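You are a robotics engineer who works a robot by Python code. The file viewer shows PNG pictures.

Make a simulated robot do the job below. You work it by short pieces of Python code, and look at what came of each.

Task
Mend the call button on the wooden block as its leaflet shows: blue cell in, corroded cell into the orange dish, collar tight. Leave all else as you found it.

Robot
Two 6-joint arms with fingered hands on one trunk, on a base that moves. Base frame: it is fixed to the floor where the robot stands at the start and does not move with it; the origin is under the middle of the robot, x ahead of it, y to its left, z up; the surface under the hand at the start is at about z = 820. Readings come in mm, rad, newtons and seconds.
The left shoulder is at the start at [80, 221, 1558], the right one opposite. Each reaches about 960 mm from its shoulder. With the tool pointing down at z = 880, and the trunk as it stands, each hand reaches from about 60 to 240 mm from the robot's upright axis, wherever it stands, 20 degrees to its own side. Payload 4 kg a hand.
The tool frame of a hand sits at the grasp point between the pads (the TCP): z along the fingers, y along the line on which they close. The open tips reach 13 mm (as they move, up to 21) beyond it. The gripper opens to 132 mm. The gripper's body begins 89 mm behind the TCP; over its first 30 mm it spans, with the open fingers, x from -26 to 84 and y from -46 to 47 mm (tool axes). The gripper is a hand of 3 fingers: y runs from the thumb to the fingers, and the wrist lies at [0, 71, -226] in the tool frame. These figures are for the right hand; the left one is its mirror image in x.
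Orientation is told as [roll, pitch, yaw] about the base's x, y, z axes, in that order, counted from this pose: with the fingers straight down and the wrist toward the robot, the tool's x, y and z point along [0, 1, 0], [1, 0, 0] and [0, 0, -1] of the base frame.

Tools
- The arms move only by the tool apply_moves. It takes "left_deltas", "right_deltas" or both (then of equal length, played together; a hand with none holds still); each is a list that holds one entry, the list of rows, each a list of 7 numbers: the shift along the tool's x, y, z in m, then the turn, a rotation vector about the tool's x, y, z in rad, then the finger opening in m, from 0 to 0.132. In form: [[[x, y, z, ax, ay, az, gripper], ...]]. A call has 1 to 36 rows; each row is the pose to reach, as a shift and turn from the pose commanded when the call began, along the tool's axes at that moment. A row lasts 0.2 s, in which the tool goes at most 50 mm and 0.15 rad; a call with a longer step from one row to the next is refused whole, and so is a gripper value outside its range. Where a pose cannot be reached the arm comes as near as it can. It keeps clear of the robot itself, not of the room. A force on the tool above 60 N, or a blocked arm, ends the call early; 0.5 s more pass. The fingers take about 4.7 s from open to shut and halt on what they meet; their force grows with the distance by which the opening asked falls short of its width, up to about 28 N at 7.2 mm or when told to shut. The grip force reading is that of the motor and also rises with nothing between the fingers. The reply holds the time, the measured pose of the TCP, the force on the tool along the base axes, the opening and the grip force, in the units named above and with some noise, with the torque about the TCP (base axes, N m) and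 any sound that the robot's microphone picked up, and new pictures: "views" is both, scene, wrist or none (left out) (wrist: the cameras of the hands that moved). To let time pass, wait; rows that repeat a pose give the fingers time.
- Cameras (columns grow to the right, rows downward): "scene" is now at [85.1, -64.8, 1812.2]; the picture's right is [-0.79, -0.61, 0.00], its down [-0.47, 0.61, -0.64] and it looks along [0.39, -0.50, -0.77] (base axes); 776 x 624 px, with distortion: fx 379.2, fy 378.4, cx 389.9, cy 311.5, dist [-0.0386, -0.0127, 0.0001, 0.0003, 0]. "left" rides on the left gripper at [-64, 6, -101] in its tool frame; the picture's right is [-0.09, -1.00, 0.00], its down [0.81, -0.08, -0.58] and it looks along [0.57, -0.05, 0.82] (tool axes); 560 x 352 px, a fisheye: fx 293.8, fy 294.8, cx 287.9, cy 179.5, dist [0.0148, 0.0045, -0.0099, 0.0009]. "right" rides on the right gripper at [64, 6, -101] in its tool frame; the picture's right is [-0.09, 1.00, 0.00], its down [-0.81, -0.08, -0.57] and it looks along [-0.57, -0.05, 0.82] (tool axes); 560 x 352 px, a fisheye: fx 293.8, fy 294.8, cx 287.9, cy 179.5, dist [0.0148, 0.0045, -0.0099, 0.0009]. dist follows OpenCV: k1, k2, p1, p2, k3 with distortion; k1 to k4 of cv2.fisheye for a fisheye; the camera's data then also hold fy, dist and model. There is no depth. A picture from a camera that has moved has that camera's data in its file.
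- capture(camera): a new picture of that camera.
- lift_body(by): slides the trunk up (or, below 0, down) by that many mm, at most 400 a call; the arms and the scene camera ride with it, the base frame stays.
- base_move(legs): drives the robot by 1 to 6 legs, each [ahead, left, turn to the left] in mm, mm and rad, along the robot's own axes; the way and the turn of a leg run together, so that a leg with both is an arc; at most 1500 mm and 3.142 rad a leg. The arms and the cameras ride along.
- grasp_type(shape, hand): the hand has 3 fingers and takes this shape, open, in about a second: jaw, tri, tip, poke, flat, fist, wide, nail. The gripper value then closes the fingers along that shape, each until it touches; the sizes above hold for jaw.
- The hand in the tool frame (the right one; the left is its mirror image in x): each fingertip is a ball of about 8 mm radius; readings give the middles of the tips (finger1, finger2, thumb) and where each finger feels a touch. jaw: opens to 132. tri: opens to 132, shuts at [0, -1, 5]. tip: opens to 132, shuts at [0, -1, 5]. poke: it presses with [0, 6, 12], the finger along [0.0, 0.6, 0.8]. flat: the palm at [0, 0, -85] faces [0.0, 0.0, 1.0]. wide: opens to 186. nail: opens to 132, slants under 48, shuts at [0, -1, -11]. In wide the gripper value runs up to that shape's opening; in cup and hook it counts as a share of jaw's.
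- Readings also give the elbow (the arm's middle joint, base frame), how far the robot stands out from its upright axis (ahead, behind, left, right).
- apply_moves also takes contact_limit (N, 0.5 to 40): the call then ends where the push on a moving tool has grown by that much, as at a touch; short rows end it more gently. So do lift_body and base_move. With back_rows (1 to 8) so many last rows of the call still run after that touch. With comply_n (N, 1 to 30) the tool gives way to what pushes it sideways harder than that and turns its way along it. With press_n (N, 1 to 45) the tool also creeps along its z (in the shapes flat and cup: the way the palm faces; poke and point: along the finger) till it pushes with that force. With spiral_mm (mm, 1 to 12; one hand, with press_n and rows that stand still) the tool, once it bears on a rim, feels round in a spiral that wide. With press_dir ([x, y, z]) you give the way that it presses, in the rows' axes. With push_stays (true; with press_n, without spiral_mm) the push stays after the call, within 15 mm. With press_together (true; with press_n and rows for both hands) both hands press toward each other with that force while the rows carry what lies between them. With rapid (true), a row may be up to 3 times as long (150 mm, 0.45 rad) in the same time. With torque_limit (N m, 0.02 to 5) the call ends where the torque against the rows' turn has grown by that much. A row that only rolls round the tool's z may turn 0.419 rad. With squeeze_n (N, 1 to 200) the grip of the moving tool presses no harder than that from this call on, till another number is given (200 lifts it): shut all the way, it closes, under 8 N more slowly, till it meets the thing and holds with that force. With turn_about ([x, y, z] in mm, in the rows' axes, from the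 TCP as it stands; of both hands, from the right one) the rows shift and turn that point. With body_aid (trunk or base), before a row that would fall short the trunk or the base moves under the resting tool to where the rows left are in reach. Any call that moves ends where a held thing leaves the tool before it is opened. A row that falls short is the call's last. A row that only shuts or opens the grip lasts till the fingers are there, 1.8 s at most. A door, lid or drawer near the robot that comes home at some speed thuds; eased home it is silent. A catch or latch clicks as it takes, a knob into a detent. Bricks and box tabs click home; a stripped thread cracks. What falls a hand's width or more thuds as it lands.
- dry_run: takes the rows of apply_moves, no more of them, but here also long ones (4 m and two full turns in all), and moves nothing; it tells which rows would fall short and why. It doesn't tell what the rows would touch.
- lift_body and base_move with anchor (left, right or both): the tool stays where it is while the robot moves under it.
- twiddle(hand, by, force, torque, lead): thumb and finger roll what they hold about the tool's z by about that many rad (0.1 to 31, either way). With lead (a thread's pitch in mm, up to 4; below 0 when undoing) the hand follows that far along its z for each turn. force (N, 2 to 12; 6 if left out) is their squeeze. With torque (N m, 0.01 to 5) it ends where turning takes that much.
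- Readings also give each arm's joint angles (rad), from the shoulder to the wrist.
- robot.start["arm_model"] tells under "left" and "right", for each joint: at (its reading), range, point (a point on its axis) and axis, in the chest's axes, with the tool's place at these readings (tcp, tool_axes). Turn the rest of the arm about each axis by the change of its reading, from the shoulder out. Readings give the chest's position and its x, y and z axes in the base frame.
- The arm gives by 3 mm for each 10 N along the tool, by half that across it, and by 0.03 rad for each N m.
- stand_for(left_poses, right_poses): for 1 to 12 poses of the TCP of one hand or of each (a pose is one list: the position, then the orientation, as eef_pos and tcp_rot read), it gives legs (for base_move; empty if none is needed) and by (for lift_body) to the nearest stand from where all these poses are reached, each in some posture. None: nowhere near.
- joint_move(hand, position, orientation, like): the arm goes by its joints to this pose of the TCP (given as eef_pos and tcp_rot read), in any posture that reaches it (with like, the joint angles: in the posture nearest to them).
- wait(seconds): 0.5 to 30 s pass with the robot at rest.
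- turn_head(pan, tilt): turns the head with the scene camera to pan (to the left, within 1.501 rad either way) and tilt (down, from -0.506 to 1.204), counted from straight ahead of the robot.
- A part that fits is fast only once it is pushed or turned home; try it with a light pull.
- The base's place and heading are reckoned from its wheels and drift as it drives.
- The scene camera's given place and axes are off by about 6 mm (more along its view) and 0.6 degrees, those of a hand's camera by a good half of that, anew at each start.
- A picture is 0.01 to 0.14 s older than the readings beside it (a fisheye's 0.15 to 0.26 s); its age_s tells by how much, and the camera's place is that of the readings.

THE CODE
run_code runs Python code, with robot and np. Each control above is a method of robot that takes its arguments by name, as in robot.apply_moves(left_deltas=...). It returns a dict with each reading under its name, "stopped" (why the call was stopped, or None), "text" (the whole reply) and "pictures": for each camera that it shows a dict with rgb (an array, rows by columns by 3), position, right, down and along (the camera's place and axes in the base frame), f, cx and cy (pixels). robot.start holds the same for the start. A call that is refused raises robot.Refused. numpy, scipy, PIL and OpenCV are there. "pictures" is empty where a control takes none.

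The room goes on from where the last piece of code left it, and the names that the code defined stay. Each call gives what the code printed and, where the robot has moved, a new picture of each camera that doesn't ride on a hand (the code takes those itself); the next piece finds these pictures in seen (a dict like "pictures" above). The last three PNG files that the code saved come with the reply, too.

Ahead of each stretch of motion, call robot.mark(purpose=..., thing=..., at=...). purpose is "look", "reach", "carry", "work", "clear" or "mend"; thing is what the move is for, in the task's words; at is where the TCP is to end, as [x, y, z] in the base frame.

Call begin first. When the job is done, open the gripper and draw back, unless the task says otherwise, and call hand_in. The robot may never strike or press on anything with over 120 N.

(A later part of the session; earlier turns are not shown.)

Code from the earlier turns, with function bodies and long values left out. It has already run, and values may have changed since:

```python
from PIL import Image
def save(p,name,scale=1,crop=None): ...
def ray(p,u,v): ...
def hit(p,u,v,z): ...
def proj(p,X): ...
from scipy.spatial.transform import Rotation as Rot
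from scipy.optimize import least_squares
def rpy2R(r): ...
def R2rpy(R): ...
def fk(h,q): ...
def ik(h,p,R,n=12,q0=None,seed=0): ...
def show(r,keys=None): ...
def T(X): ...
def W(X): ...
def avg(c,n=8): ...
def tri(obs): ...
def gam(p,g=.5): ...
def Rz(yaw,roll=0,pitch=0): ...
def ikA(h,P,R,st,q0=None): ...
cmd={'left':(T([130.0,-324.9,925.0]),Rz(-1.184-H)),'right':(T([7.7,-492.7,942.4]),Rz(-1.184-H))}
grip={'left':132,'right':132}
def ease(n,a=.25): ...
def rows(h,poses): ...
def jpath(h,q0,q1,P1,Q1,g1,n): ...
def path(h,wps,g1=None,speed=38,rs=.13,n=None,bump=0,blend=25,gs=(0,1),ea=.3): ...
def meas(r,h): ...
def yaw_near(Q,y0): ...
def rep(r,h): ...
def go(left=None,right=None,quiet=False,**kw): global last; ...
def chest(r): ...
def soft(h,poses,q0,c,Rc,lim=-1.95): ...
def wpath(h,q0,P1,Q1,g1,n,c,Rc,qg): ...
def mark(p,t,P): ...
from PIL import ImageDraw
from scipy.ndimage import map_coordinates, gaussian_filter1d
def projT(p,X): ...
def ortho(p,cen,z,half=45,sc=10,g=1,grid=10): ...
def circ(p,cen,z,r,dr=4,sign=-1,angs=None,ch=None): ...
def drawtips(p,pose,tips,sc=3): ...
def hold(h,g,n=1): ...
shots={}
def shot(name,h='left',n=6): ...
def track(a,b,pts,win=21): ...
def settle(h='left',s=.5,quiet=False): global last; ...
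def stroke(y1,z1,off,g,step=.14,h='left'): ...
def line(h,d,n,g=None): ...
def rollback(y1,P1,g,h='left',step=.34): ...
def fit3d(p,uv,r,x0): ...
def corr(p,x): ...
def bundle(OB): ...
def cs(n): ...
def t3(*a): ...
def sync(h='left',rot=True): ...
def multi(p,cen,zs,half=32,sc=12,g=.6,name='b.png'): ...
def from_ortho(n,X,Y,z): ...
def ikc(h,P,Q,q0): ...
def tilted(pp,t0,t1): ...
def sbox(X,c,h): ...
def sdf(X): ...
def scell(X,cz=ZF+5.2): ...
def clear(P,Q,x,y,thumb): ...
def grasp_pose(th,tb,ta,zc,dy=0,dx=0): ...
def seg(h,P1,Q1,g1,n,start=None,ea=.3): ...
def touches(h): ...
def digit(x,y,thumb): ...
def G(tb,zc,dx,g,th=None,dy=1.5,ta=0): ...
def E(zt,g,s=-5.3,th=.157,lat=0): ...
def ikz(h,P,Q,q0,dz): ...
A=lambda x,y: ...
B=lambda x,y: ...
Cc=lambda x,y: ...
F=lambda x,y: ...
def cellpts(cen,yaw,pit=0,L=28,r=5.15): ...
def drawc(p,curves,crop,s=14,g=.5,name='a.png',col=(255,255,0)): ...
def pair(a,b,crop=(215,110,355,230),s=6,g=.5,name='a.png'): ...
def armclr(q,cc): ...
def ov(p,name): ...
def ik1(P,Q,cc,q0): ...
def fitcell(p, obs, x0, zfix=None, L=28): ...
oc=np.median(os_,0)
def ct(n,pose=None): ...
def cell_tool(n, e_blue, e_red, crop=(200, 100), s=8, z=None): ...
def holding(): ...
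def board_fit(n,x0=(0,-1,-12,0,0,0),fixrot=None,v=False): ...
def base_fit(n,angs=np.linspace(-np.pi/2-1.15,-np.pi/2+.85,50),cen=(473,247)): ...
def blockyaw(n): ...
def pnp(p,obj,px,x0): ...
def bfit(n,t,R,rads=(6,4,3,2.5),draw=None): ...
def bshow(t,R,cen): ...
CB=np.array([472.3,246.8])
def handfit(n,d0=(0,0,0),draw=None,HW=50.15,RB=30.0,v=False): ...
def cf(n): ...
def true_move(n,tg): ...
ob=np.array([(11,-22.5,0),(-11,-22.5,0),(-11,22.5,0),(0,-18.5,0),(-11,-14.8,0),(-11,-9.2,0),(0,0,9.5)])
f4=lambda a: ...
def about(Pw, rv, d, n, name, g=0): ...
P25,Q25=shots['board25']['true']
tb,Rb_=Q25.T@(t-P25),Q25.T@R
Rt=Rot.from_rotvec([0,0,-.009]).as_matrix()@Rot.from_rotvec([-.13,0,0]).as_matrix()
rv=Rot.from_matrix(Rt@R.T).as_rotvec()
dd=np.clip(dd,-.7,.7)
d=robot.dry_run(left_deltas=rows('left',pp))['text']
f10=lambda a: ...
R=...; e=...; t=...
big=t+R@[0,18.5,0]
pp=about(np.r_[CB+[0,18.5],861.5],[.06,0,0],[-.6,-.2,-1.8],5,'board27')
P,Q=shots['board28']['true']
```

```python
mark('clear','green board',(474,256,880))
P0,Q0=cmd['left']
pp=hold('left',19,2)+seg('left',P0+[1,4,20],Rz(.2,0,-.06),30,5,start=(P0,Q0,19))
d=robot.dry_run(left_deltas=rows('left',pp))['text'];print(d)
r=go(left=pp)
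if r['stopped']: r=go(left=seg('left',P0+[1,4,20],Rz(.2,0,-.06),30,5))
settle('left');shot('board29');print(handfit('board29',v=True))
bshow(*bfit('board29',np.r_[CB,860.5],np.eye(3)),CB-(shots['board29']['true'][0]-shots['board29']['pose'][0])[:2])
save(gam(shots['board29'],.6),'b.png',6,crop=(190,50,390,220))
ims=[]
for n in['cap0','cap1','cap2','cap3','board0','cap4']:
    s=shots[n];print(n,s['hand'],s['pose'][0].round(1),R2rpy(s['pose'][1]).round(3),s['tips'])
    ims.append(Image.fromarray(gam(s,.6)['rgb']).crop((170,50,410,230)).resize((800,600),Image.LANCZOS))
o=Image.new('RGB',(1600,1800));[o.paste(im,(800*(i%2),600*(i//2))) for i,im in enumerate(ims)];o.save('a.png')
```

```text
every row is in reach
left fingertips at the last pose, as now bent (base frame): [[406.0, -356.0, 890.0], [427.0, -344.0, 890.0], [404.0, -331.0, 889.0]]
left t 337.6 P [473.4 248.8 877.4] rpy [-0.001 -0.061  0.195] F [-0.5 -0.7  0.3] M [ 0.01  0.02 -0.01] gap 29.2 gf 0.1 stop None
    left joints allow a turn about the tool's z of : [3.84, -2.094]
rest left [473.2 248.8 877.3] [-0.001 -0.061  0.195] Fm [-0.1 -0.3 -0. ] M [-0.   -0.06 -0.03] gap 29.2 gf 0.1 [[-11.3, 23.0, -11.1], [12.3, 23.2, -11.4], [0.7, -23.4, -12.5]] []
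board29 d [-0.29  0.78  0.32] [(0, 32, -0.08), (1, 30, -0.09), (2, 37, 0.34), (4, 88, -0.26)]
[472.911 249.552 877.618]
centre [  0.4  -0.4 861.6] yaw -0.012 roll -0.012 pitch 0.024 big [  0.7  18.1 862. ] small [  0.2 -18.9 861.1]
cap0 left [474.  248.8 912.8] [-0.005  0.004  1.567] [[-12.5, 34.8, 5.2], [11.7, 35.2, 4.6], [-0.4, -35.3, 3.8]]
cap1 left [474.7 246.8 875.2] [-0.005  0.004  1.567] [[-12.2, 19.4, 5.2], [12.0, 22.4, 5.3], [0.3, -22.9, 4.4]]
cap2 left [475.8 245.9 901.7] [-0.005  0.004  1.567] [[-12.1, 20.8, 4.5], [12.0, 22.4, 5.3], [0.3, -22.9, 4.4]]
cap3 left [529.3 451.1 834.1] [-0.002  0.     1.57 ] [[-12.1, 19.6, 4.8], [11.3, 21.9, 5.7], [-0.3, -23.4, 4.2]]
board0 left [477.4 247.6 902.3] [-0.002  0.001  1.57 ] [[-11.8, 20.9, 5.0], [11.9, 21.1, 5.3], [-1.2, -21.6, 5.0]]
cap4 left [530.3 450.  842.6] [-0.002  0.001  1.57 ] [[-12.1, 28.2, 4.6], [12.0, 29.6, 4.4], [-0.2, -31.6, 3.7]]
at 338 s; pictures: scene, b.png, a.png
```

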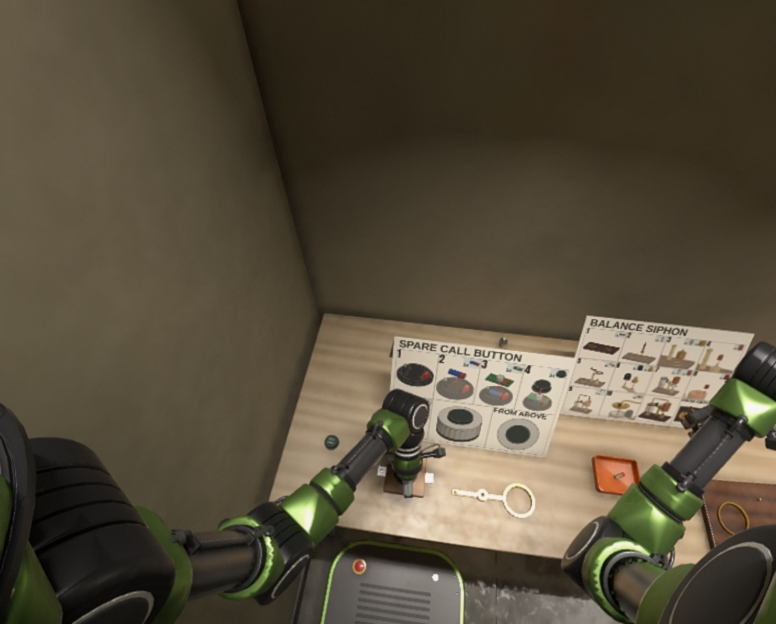

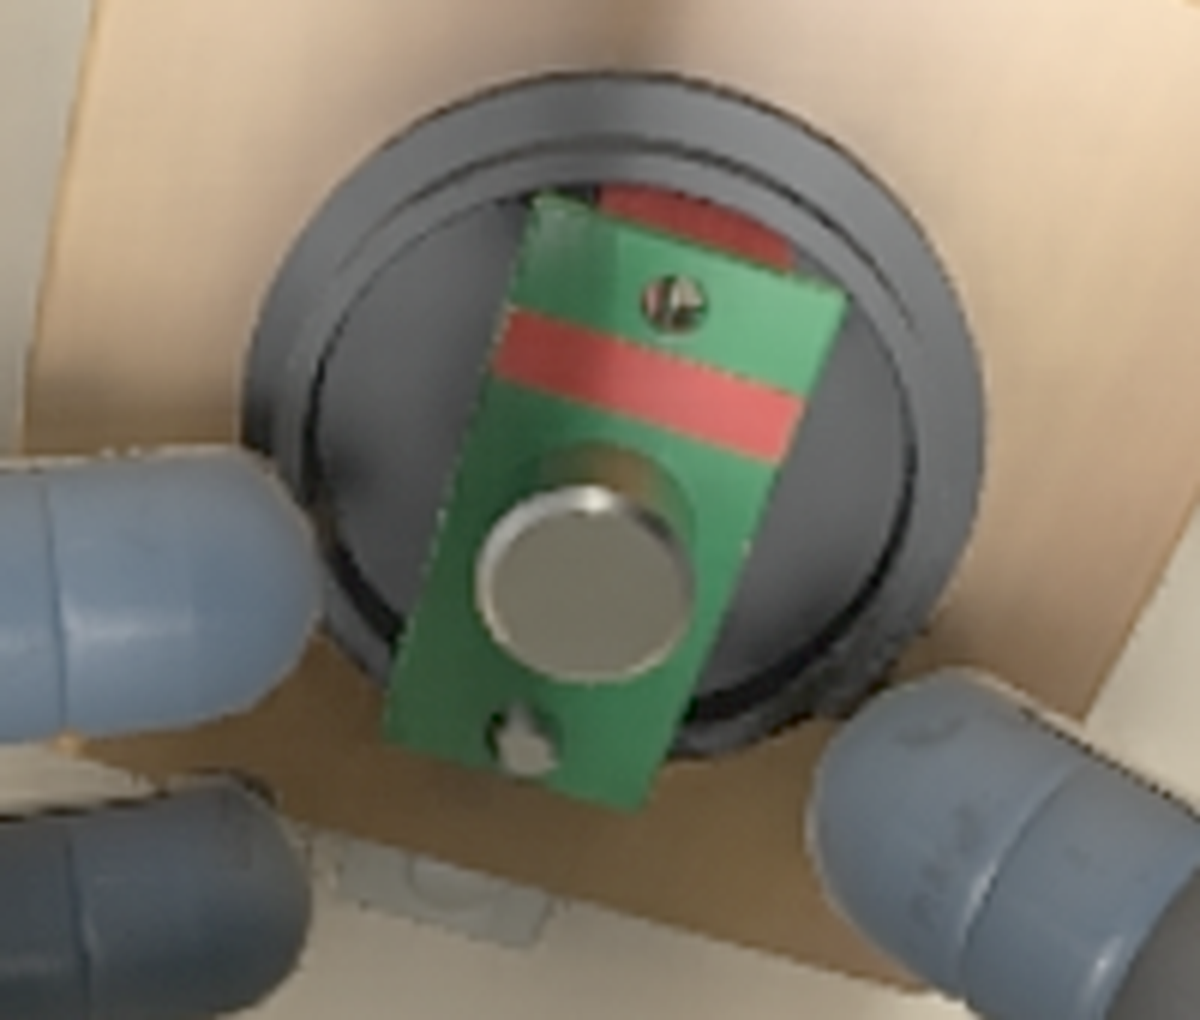

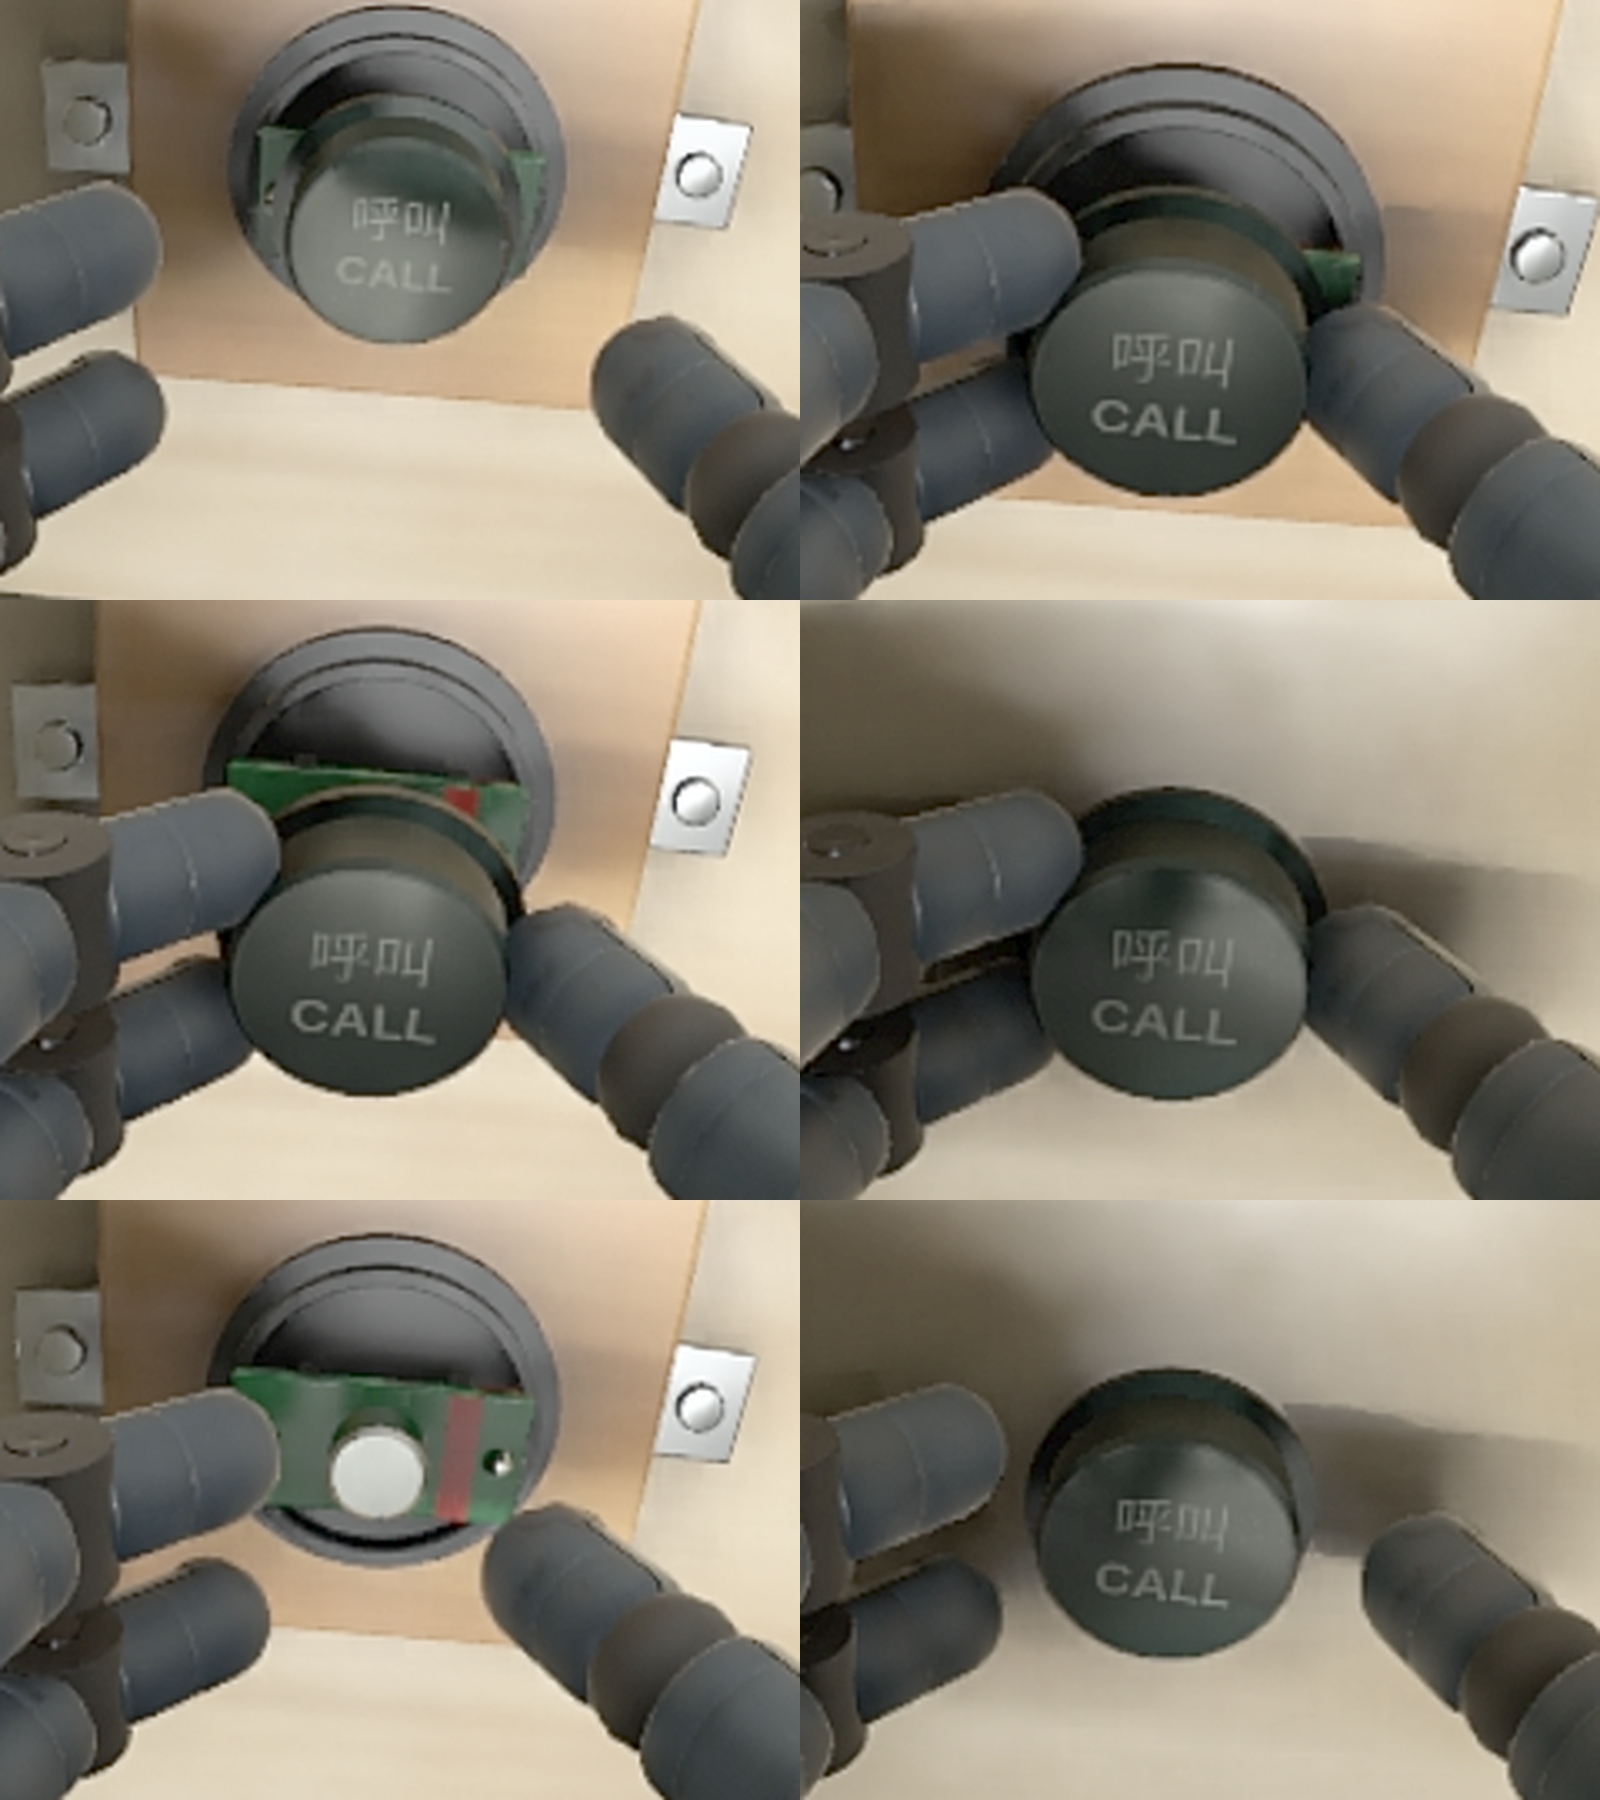

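```python
for n in['board0','board1','cap1','cap2']:print(shots[n]['pose'][0].round(1),handfit(n,d0=(-1.5,0,0),v=True))
ims=[ortho(cf(n),CB,860.5,28,14,.55,5) for n in('board0','board29')];o=Image.new('RGB',(1568,784));o.paste(ims[0],(0,0));o.paste(ims[1],(784,0));o.save('c.png')
mark('reach','cap',(528.2,450,835))
last=robot.grasp_type(shape='jaw',hand='left');grip['left']=46
P0=cmd['left'][0]
pp=path('left',[(P0+[3,25,24],.6),((520,425,895),1.5),((528.2,450,872),np.pi/2),((528.2,450,850),np.pi/2)],g1=46,speed=22,rs=.12,blend=14,ea=.22)
N=len(pp);pp=[(P,Q@Rot.from_rotvec([-.06*max(0,1-(i+1)/8),0,0]).as_matrix(),g) for i,(P,Q,g) in enumerate(pp)]
print(N,[p[0].round().tolist() for p in pp]);d=robot.dry_run(left_deltas=rows('left',pp))['text'];print(d)
if d.startswith('every'):
    r=go(left=pp,squeeze_n=200)
    settle('left');shot('cap5')
    ims=[ortho(ct(n),(529,452),836.4,28,14,.5,5) for n in('cap4','cap5')];o=Image.new('RGB',(1568,784));o.paste(ims[0],(0,0));o.paste(ims[1],(784,0));o.save('b.png')
```

```text
board0 d [-3.07 -1.16 -0.95] [(1, 24, 0.72), (2, 20, -1.64), (3, 25, 0.25), (4, 75, -0.28)]
[477.4 247.6 902.3] [474.302 246.453 901.347]
board1 d [-1.41 -1.1  -0.62] [(0, 21, -0.39), (1, 29, -0.08), (2, 44, 0.23), (4, 69, -0.07)]
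[473.2 247.6 866.3] [471.752 246.51  865.683]
cap1 d [-1.29 -0.33  2.03] [(1, 36, 0.03), (2, 20, -0.49), (3, 21, 0.23), (4, 36, -0.15)]
[474.7 246.8 875.2] [473.363 246.448 877.232]
cap2 d [-2.56  0.01  0.72] [(1, 2, 1.5), (2, 21, -1.64), (3, 23, 0.19), (4, 40, -0.1)]
[475.8 245.9 901.7] [473.24  245.89  902.415]
17 [[472.0, 253.0, 879.0], [473.0, 257.0, 883.0], [473.0, 262.0, 888.0], [474.0, 269.0, 895.0], [476.0, 278.0, 901.0], [481.0, 296.0, 901.0], [487.0, 315.0, 900.0], [492.0, 334.0, 899.0], [498.0, 353.0, 898.0], [504.0, 372.0, 897.0], [510.0, 392.0, 897.0], [516.0, 411.0, 896.0], [521.0, 429.0, 891.0], [526.0, 444.0, 877.0], [528.0, 450.0, 864.0], [528.0, 450.0, 854.0], [528.0, 450.0, 850.0]]
every row is in reach
left fingertips at the last pose, as now bent (base frame): [[687.0, -304.0, 843.0], [678.0, -282.0, 844.0], [549.0, -347.0, 845.0]]
left t 343.0 P [528.8 447.5 850.7] rpy [-0.004  0.006  1.569] F [0.1 0.5 0.2] M [-0.01  0.02 -0.01] gap 45.4 gf 0.1 stop None
    left joints allow a turn about the tool's z of : [4.538, -1.396]
rest left [528.8 447.7 850.8] [-0.006  0.006  1.569] Fm [ 0.3 -0.1  0.1] M [-0.02 -0.02  0.01] gap 45.4 gf 0.1 [[-12.1, 31.0, 5.5], [12.4, 31.3, 6.1], [0.7, -31.9, 3.7]] []
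at 344 s; pictures: scene, c.png, b.png
```

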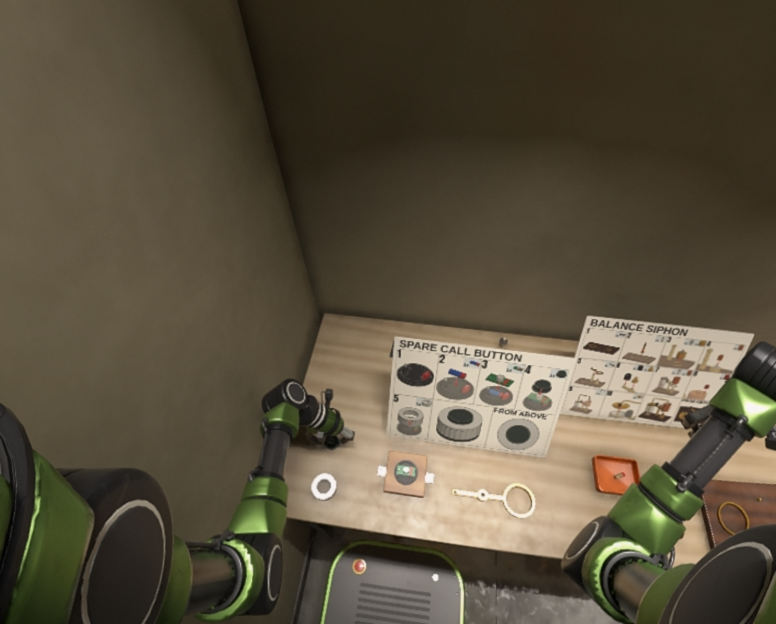

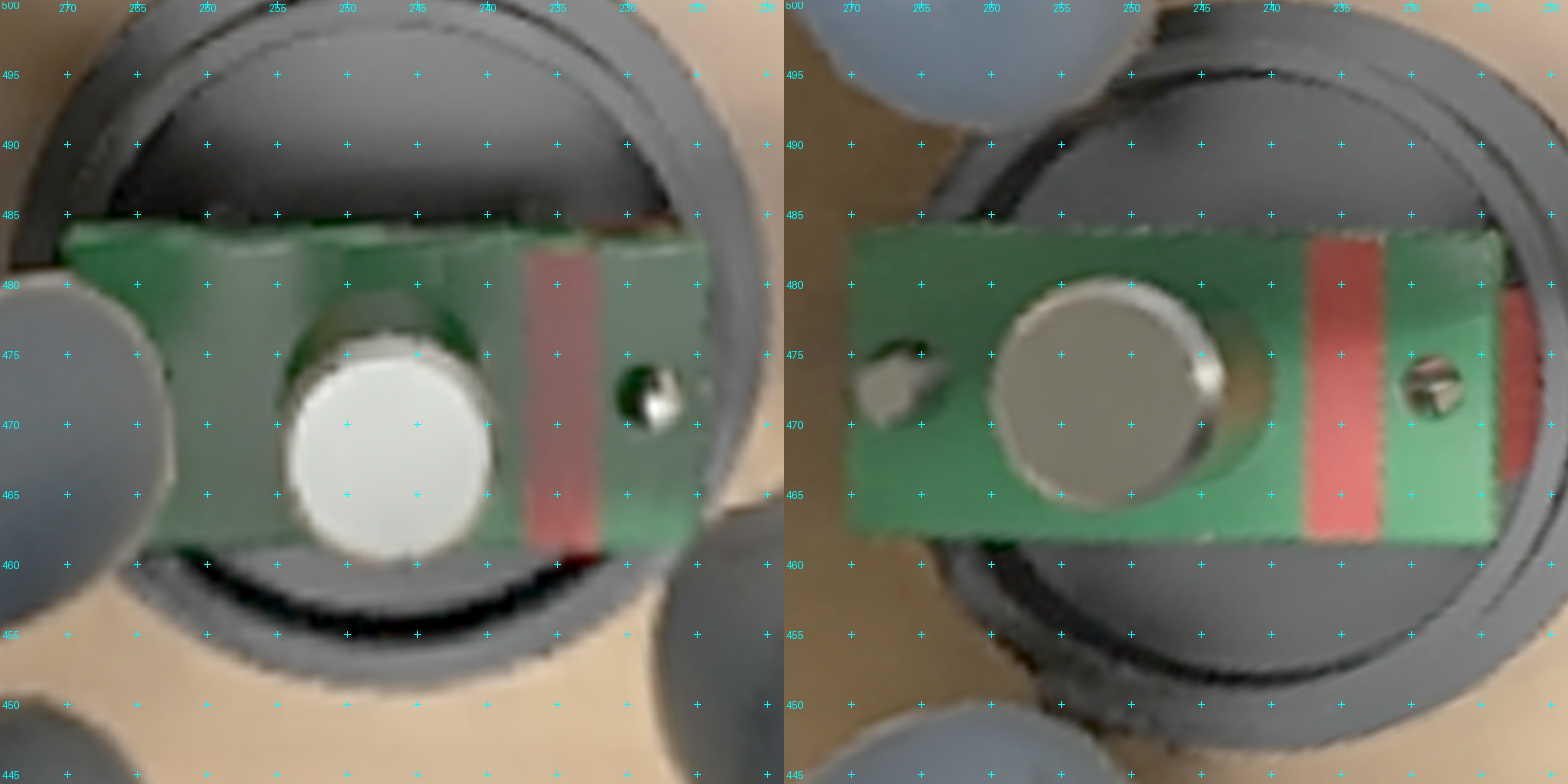

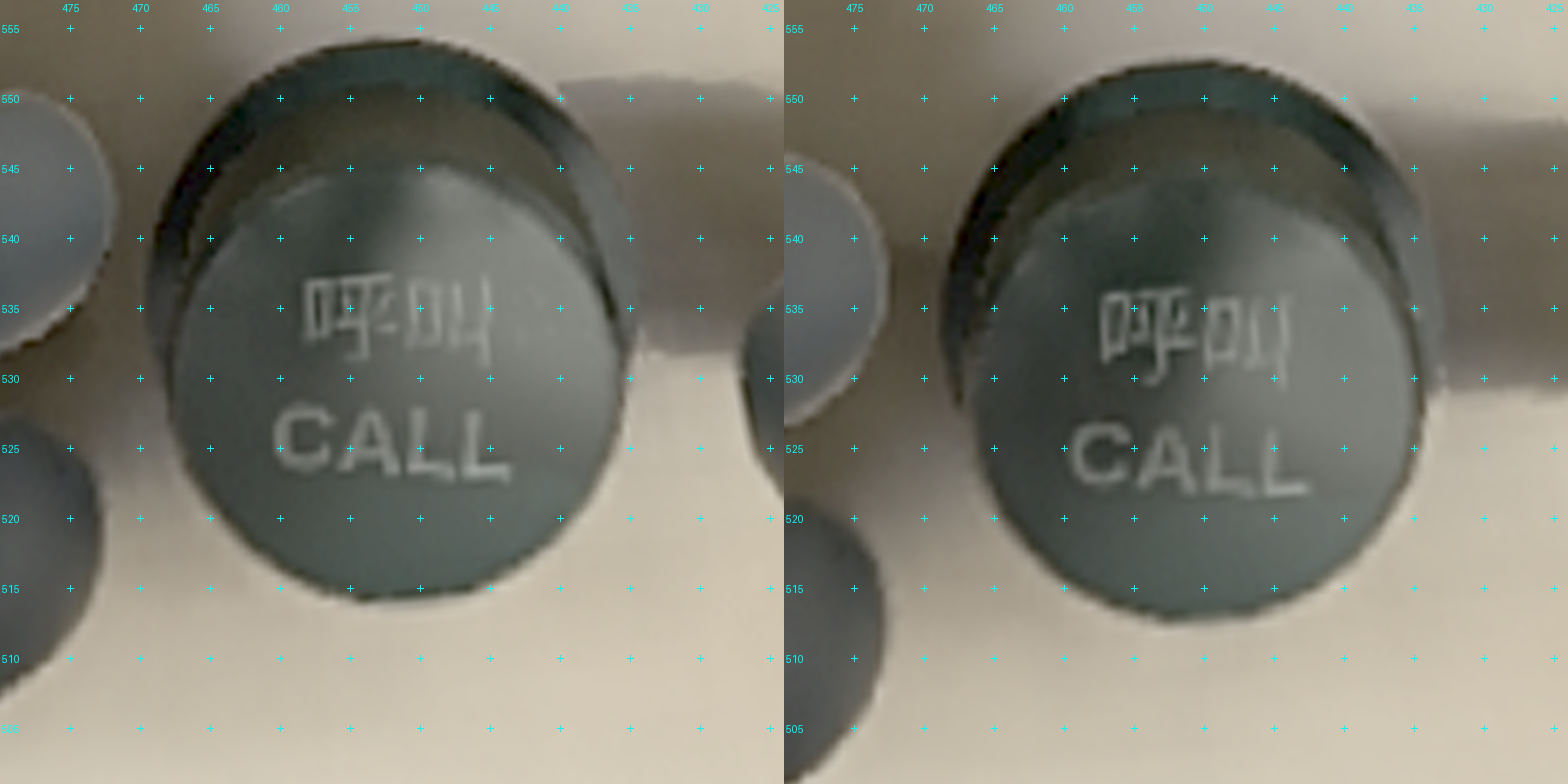

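```python
P0,Q0=cmd['left'];Pm=meas(last,'left')[0]
r=go(left=seg('left',P0+(np.array([528.0,450.0,835.8])-Pm)*[.7,.7,1],Q0,46,5),contact_limit=2.5)
shot('cap6',n=3)
r=go(left=hold('left',20,2),squeeze_n=8)
shot('cap7',n=4);print(last['left_fingertips'])
pair('cap3','cap7',crop=(170,70,410,250),s=4,g=.5)
```

```text
left t 345.4 P [528.6 452.  834.7] rpy [-0.003  0.006  1.57 ] F [0.5 0.5 0.6] M [ 0.02  0.   -0.02] gap 46.0 gf 0.2 stop stopped in row 5 (left hand): the force on the tool changed by as much as was asked; the commanded pose now lies on the row's line, as far along as the tool got
    left_touch : [[-9.5, 31.3, 14.4], None, None]
    left joints allow a turn about the tool's z of : [4.538, -1.396]
    stopped in row 5 (left hand) : the force on the tool changed by as much as was asked; the commanded pose now lies on the row's line, as far along as the tool got
left t 346.4 P [528.7 450.8 834.5] rpy [-0.005  0.008  1.569] F [ 0.6 -0.4 -0.9] M [0.02 0.01 0.02] gap 28.3 gf 7.7 stop None
    left_mean force : [0.05, -0.06, -0.07]
    left_touch : [[-8.3, 15.6, 5.0], [8.5, 16.6, 5.0], [0.5, -15.1, 3.1]]
    right_mean force : [0.05, 0.01, -0.13]
    left joints allow a turn about the tool's z of : [4.538, -1.396]
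[[-11.8, 21.1, 4.3], [12.4, 21.8, 4.6], [-0.2, -21.6, 3.0]]
at 346 s; pictures: scene, a.png
```

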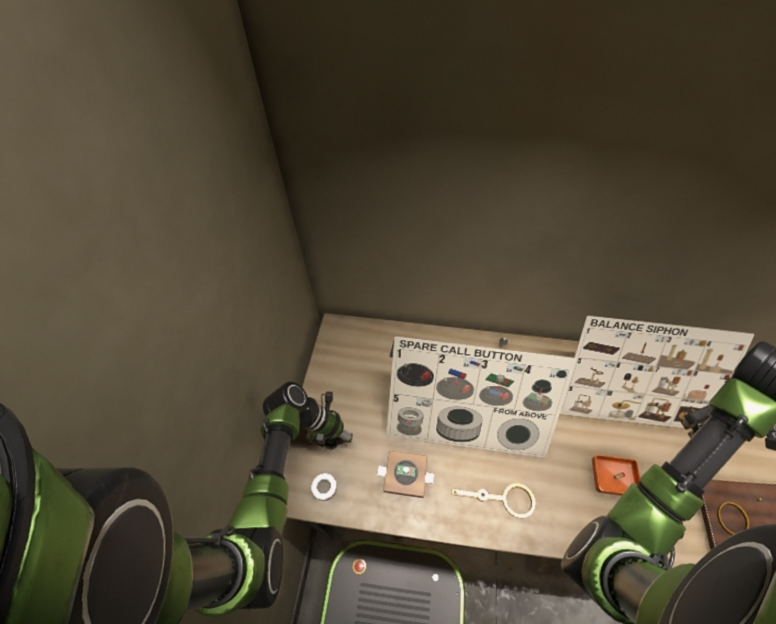

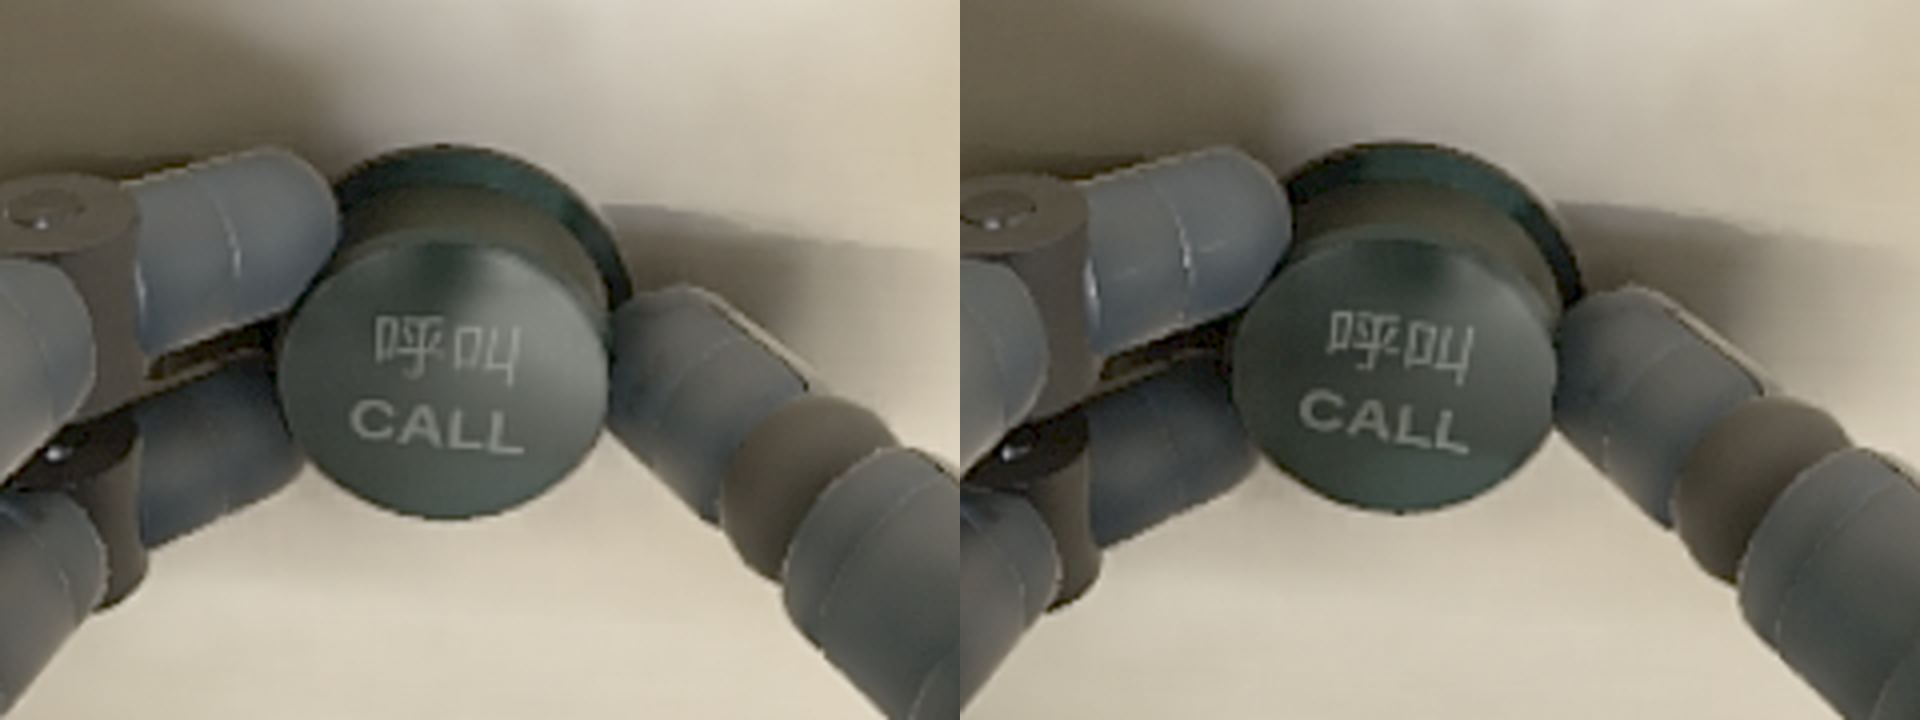

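```python
mark('carry','cap',(472.6,245.2,876))
P0=cmd['left'][0];YK=np.pi/2+.05
pp=path('left',[(P0+[0,-3,25],np.pi/2),((510,385,892),1.58),((474,252,899),YK),((472.8,245.6,888),YK)],speed=30,blend=14,ea=.25)
print([p[0].round().tolist() for p in pp]);d=robot.dry_run(left_deltas=rows('left',pp))['text'];print(d)
if d.startswith('every'):
    r=go(left=pp)
    settle('left');shot('cap8');print(handfit('cap8',v=True,draw='c.png'))
    pair('cap1','cap8',crop=(170,50,410,250),s=4,g=.5)
    for n in['cap1','cap2','cap8']:
        p=cf(n);P,Q=p['true'];print(n,'rim',circ(p,CB,851,25.4,dr=1.5,sign=0,angs=np.linspace(-1.2,.7,40))[:3],'top',circ(p,P[:2]+[0,1.5],P[2]+.5,16,dr=3,sign=1,angs=np.linspace(2.2,4.3,40))[:3],P.round(1))
```

```text
[[529.0, 451.0, 842.0], [528.0, 446.0, 858.0], [522.0, 425.0, 872.0], [514.0, 400.0, 884.0], [507.0, 374.0, 893.0], [499.0, 346.0, 894.0], [492.0, 318.0, 896.0], [484.0, 291.0, 897.0], [477.0, 264.0, 898.0], [474.0, 250.0, 893.0], [473.0, 246.0, 888.0]]
every row is in reach
left fingertips at the last pose, as now bent (base frame): [[429.0, -347.0, 883.0], [419.0, -325.0, 883.0], [385.0, -354.0, 885.0]]
left t 349.1 P [472.6 245.9 888.5] rpy [-0.005 -0.003  1.617] F [-0.2 -0.8 -0.4] M [0.   0.03 0.01] gap 28.3 gf 7.5 stop None
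    left_touch : [[-8.6, 15.9, 4.9], [9.4, 16.7, 5.1], [1.0, -14.9, 4.2]]
    left joints allow a turn about the tool's z of : [1.745, -0.698]
rest left [472.8 245.8 888.6] [-0.001  0.     1.618] Fm [-0.5  0.1 -0.1] M [ 0.03 -0.01  0.01] gap 28.2 gf 8.3 [[-11.8, 21.1, 4.3], [12.4, 21.8, 4.6], [0.4, -22.1, 3.4]] [('left_touch', [[-8.4, 16.4, 5.0], [9.0, 17.0, 5.1], [1.7, -14.7, 3.7]])]
cap8 d [-0.17 -1.28  0.37] [(1, 9, 0.16), (2, 26, -0.32), (3, 21, 0.26), (4, 44, -0.11)]
[472.583 244.546 888.967]
cap1 rim (array([471.96, 247.04]), np.float64(26.47), 0.29) top (array([472.98, 247.75]), np.float64(17.19), 0.07) [473.4 246.4 877.2]
cap2 rim (array([478.29, 246.84]), np.float64(20.97), 0.42) top (array([473.02, 247.29]), np.float64(17.27), 0.07) [473.2 245.9 902.4]
cap8 rim (array([478.75, 246.99]), np.float64(20.98), 0.32) top (array([471.91, 246.42]), np.float64(17.05), 0.09) [472.6 244.5 889. ]
at 350 s; pictures: scene, c.png, a.png
```

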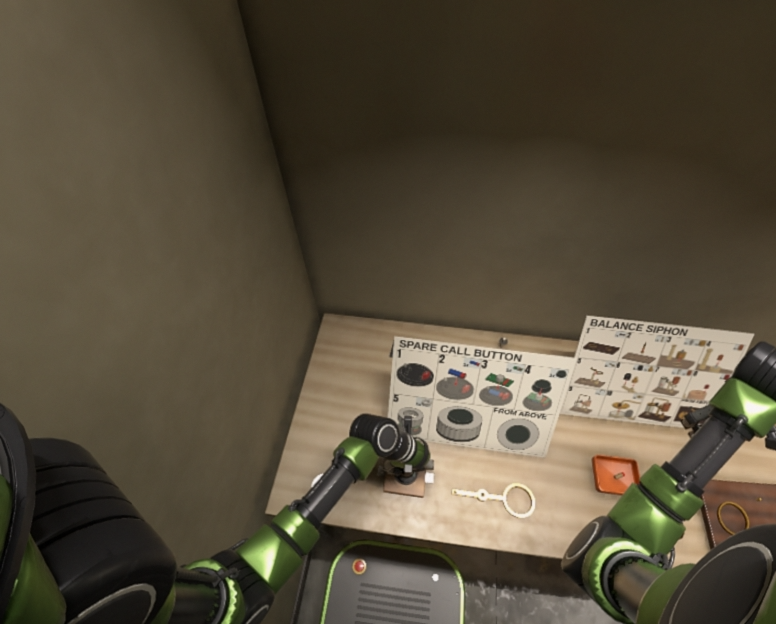

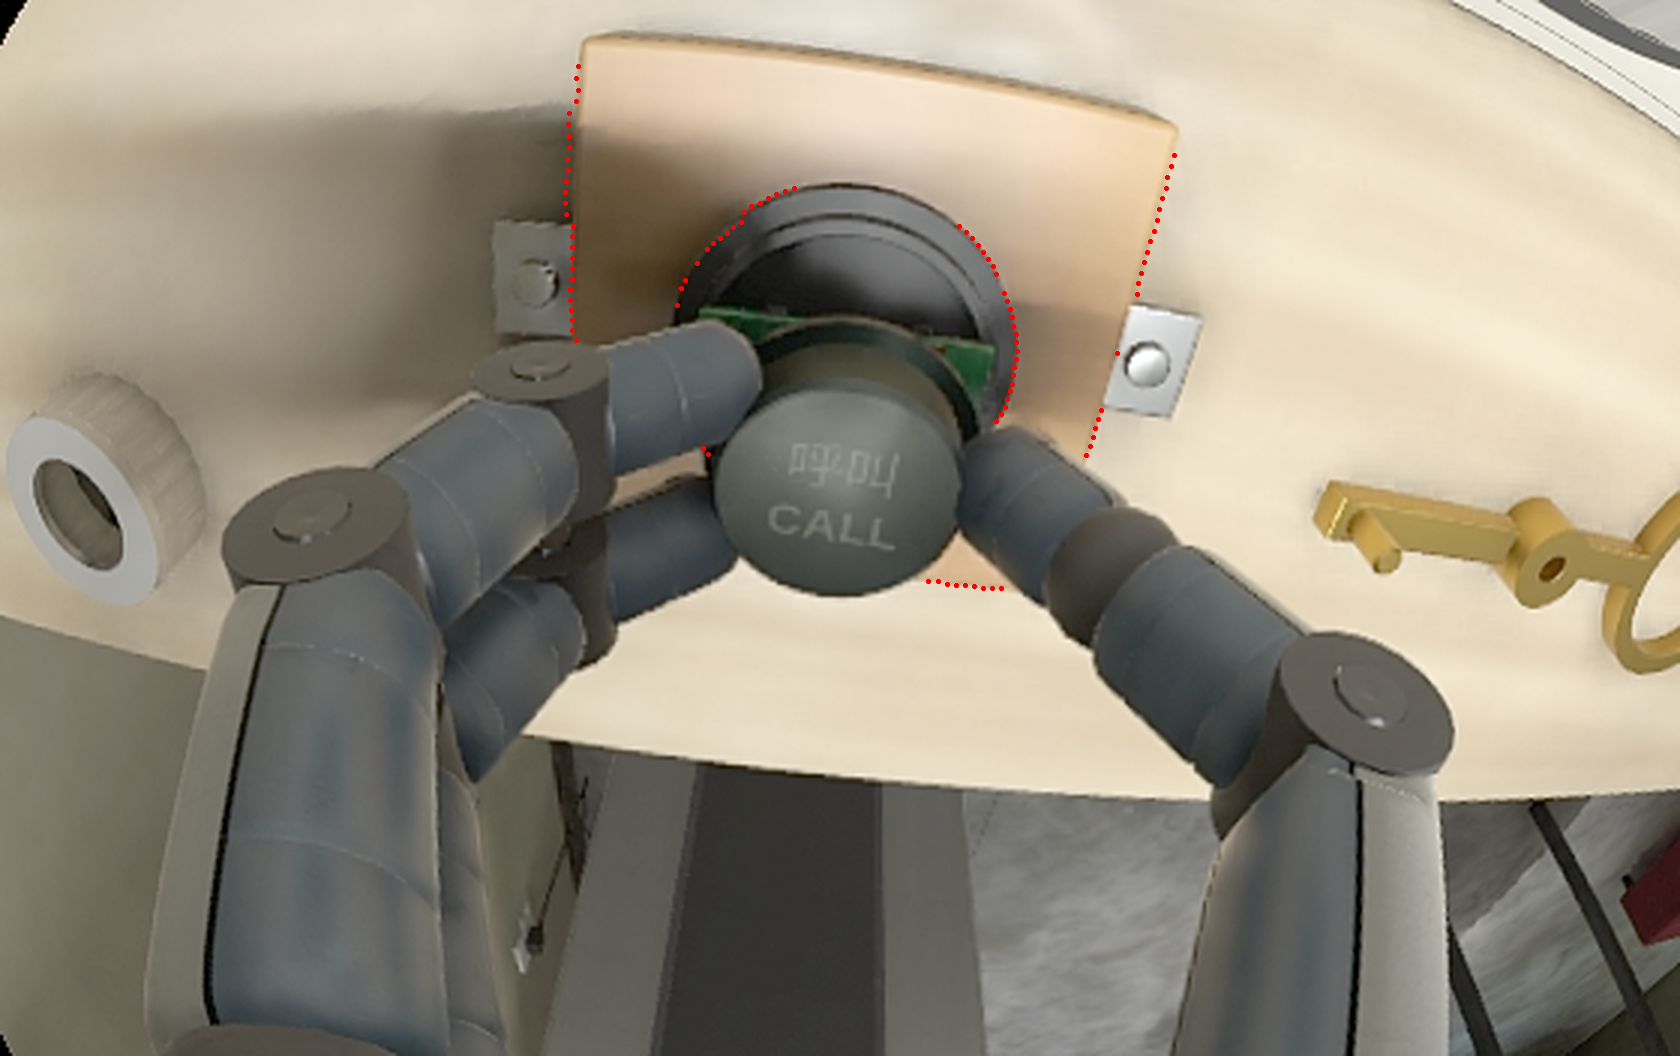

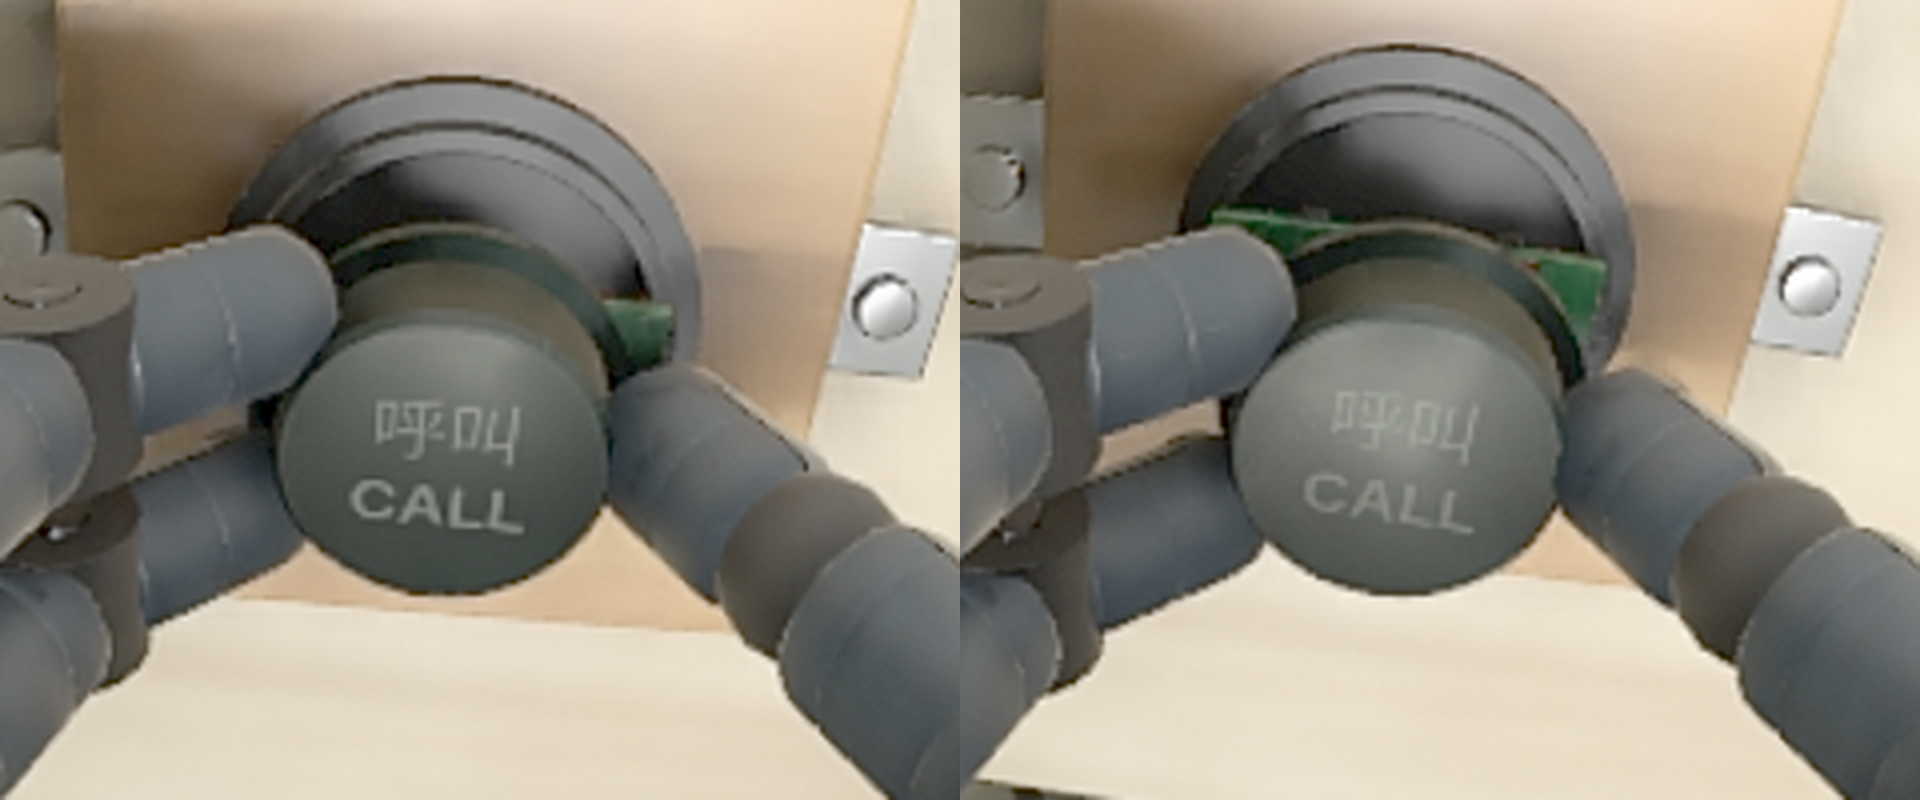

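```python
def handfit(n,d0=(0,0,0),draw=None,HW=50.0,RB=30.0,v=False):
    P,Q=shots[n]['pose'];im=shots[n]['rgb'].astype(float);S=(im[...,0]-im[...,1])/(im.sum(2)+10);Lm=np.log(im[...,0]+10);Lb=np.log(im[...,2]+10)
    Rb=Rot.from_rotvec([0,0,-.009]).as_matrix();E=[]
    for s in np.linspace(-45,45,46):E+=[((HW,s,840),(1,0,0),0),((-HW,s,840),(-1,0,0),1),((s,HW,840),(0,1,0),2),((s,-HW,840),(0,-1,0),3)]
    for a in np.linspace(0,2*np.pi,120,endpoint=False):E+=[((RB*np.cos(a),RB*np.sin(a),840),(np.cos(a),np.sin(a),0),4)]
    X=np.array([e[0] for e in E])@Rb.T+np.r_[CB,0];Nn=np.array([e[1] for e in E])@Rb.T;K=np.array([e[2] for e in E]);o=P+Q@oc
    face=((o-X)*Nn).sum(1)>0;X[(K==4)&~face,2]=845.8;keep=(K==4)|~face;X,Nn,K=X[keep],Nn[keep],K[keep];d=np.array(d0,float)
    for rad in(6,3.5,2.5):
        p=ct(n,(P+d,Q));uv=projT(p,X);tg=projT(p,X+np.cross(Nn,[0,0,1]))-uv;nn=np.c_[tg[:,1],-tg[:,0]];nn*=np.sign((nn*(projT(p,X+Nn)-uv)).sum(1))[:,None];nn/=np.linalg.norm(nn,axis=1)[:,None]
        ss=np.arange(-rad-4,rad+4.01,.1);pts=[];ok=[]
        for k,u,dd in zip(K,uv,nn):
            q=u+ss[:,None]*dd;mc=lambda A:map_coordinates(A,[q[:,1],q[:,0]],order=1);pr=mc(S);pl=mc(Lm)
            if k<4: pl=-pl if pl[-15:].mean()<pl[:15].mean()-.05 else mc(Lb)
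            gr=gaussian_filter1d(pl,6,order=1,mode='nearest');gr[:40]=gr[-40:]=-9;j=np.argmax(gr);pts.append(q[j])
            ins=(q>1).all() and (q<[558,350]).all() and 40<j<len(ss)-41
            ok.append(ins and ((pr[j+35]>.035 and pr[j-35]<.025) if k==4 else (pr[j-35]>.045 and .005<pr[j+35]<pr[j-35]-.02)))
        pts=np.array(pts);ok=np.array(ok)
        s=least_squares(lambda x:((projT(ct(n,(P+x,Q)),X[ok])-pts[ok])*nn[ok]).sum(1),d,loss='cauchy',f_scale=.5);d=s.x
    if v:print(n,'d',d.round(2),[(k,int((K[ok]==k).sum()),round(float(np.median(s.fun[K[ok]==k])),2)) for k in range(5) if (K[ok]==k).any()])
    if draw:
        I=Image.fromarray(gam(shots[n],.6)['rgb']).resize((1680,1056),Image.LANCZOS);dr=ImageDraw.Draw(I)
        for u in (pts[ok]+.5)*3:dr.ellipse([*(u-2),*(u+2)],fill=(255,0,0))
        I.save(draw)
    shots[n]['true']=(P+d,Q);return P+d
for n in['board8','board29','cap0','cap1','cap2','board0','cap8']:print(handfit(n,d0=(-1,0,0),v=True,draw='c.png').round(2))
for n in['cap1','cap2','cap8']:
    p=cf(n);P,Q=p['true'];print(n,'top',circ(p,P[:2]+[0,1.5],P[2]+.5,16,dr=3,sign=1,angs=np.linspace(2.2,4.3,40))[:3],P.round(1))
ims=[ortho(cf('cap0'),CB,z,28,14,.5,5) for z in(876,863)];o=Image.new('RGB',(1568,784));o.paste(ims[0],(0,0));o.paste(ims[1],(784,0));o.save('b.png')
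```

```text
board8 d [-1.16 -0.45 -0.4 ] [(0, 20, 0.08), (1, 30, 0.01), (2, 41, 0.11), (4, 57, -0.22)]
[473.26 247.08 848.3 ]
board29 d [0.17 0.39 1.01] [(0, 32, 0.2), (1, 30, 0.01), (2, 36, 0.01), (4, 90, -0.4)]
[473.37 249.17 878.31]
cap0 d [-2.68  0.25  0.13] [(1, 46, 0.18), (2, 22, 0.59), (3, 28, 1.67), (4, 100, -0.31)]
[471.29 249.04 912.93]
cap1 d [-1.15 -0.35  2.02] [(1, 37, 0.02), (2, 19, -0.24), (3, 21, 0.3), (4, 58, -0.11)]
[473.51 246.43 877.22]
cap2 d [-2.32  0.13  1.14] [(1, 1, 0.15), (2, 22, 0.35), (3, 24, 1.87), (4, 66, -0.11)]
[473.48 246.01 902.84]
board0 d [-2.91 -1.03 -0.65] [(1, 24, 0.49), (2, 20, 0.3), (3, 24, 2.07), (4, 100, -0.16)]
[474.46 246.59 901.65]
cap8 d [-0.06 -1.27  0.29] [(1, 10, 0.09), (2, 20, -0.02), (3, 24, 1.71), (4, 61, -0.09)]
[472.7  244.56 888.89]
cap1 top (array([473.12, 247.73]), np.float64(17.19), 0.07) [473.5 246.4 877.2]
cap2 top (array([473.26, 247.41]), np.float64(17.27), 0.07) [473.5 246.  902.8]
cap8 top (array([472.03, 246.43]), np.float64(17.05), 0.09) [472.7 244.6 888.9]
at 350 s; pictures: c.png, b.png
```

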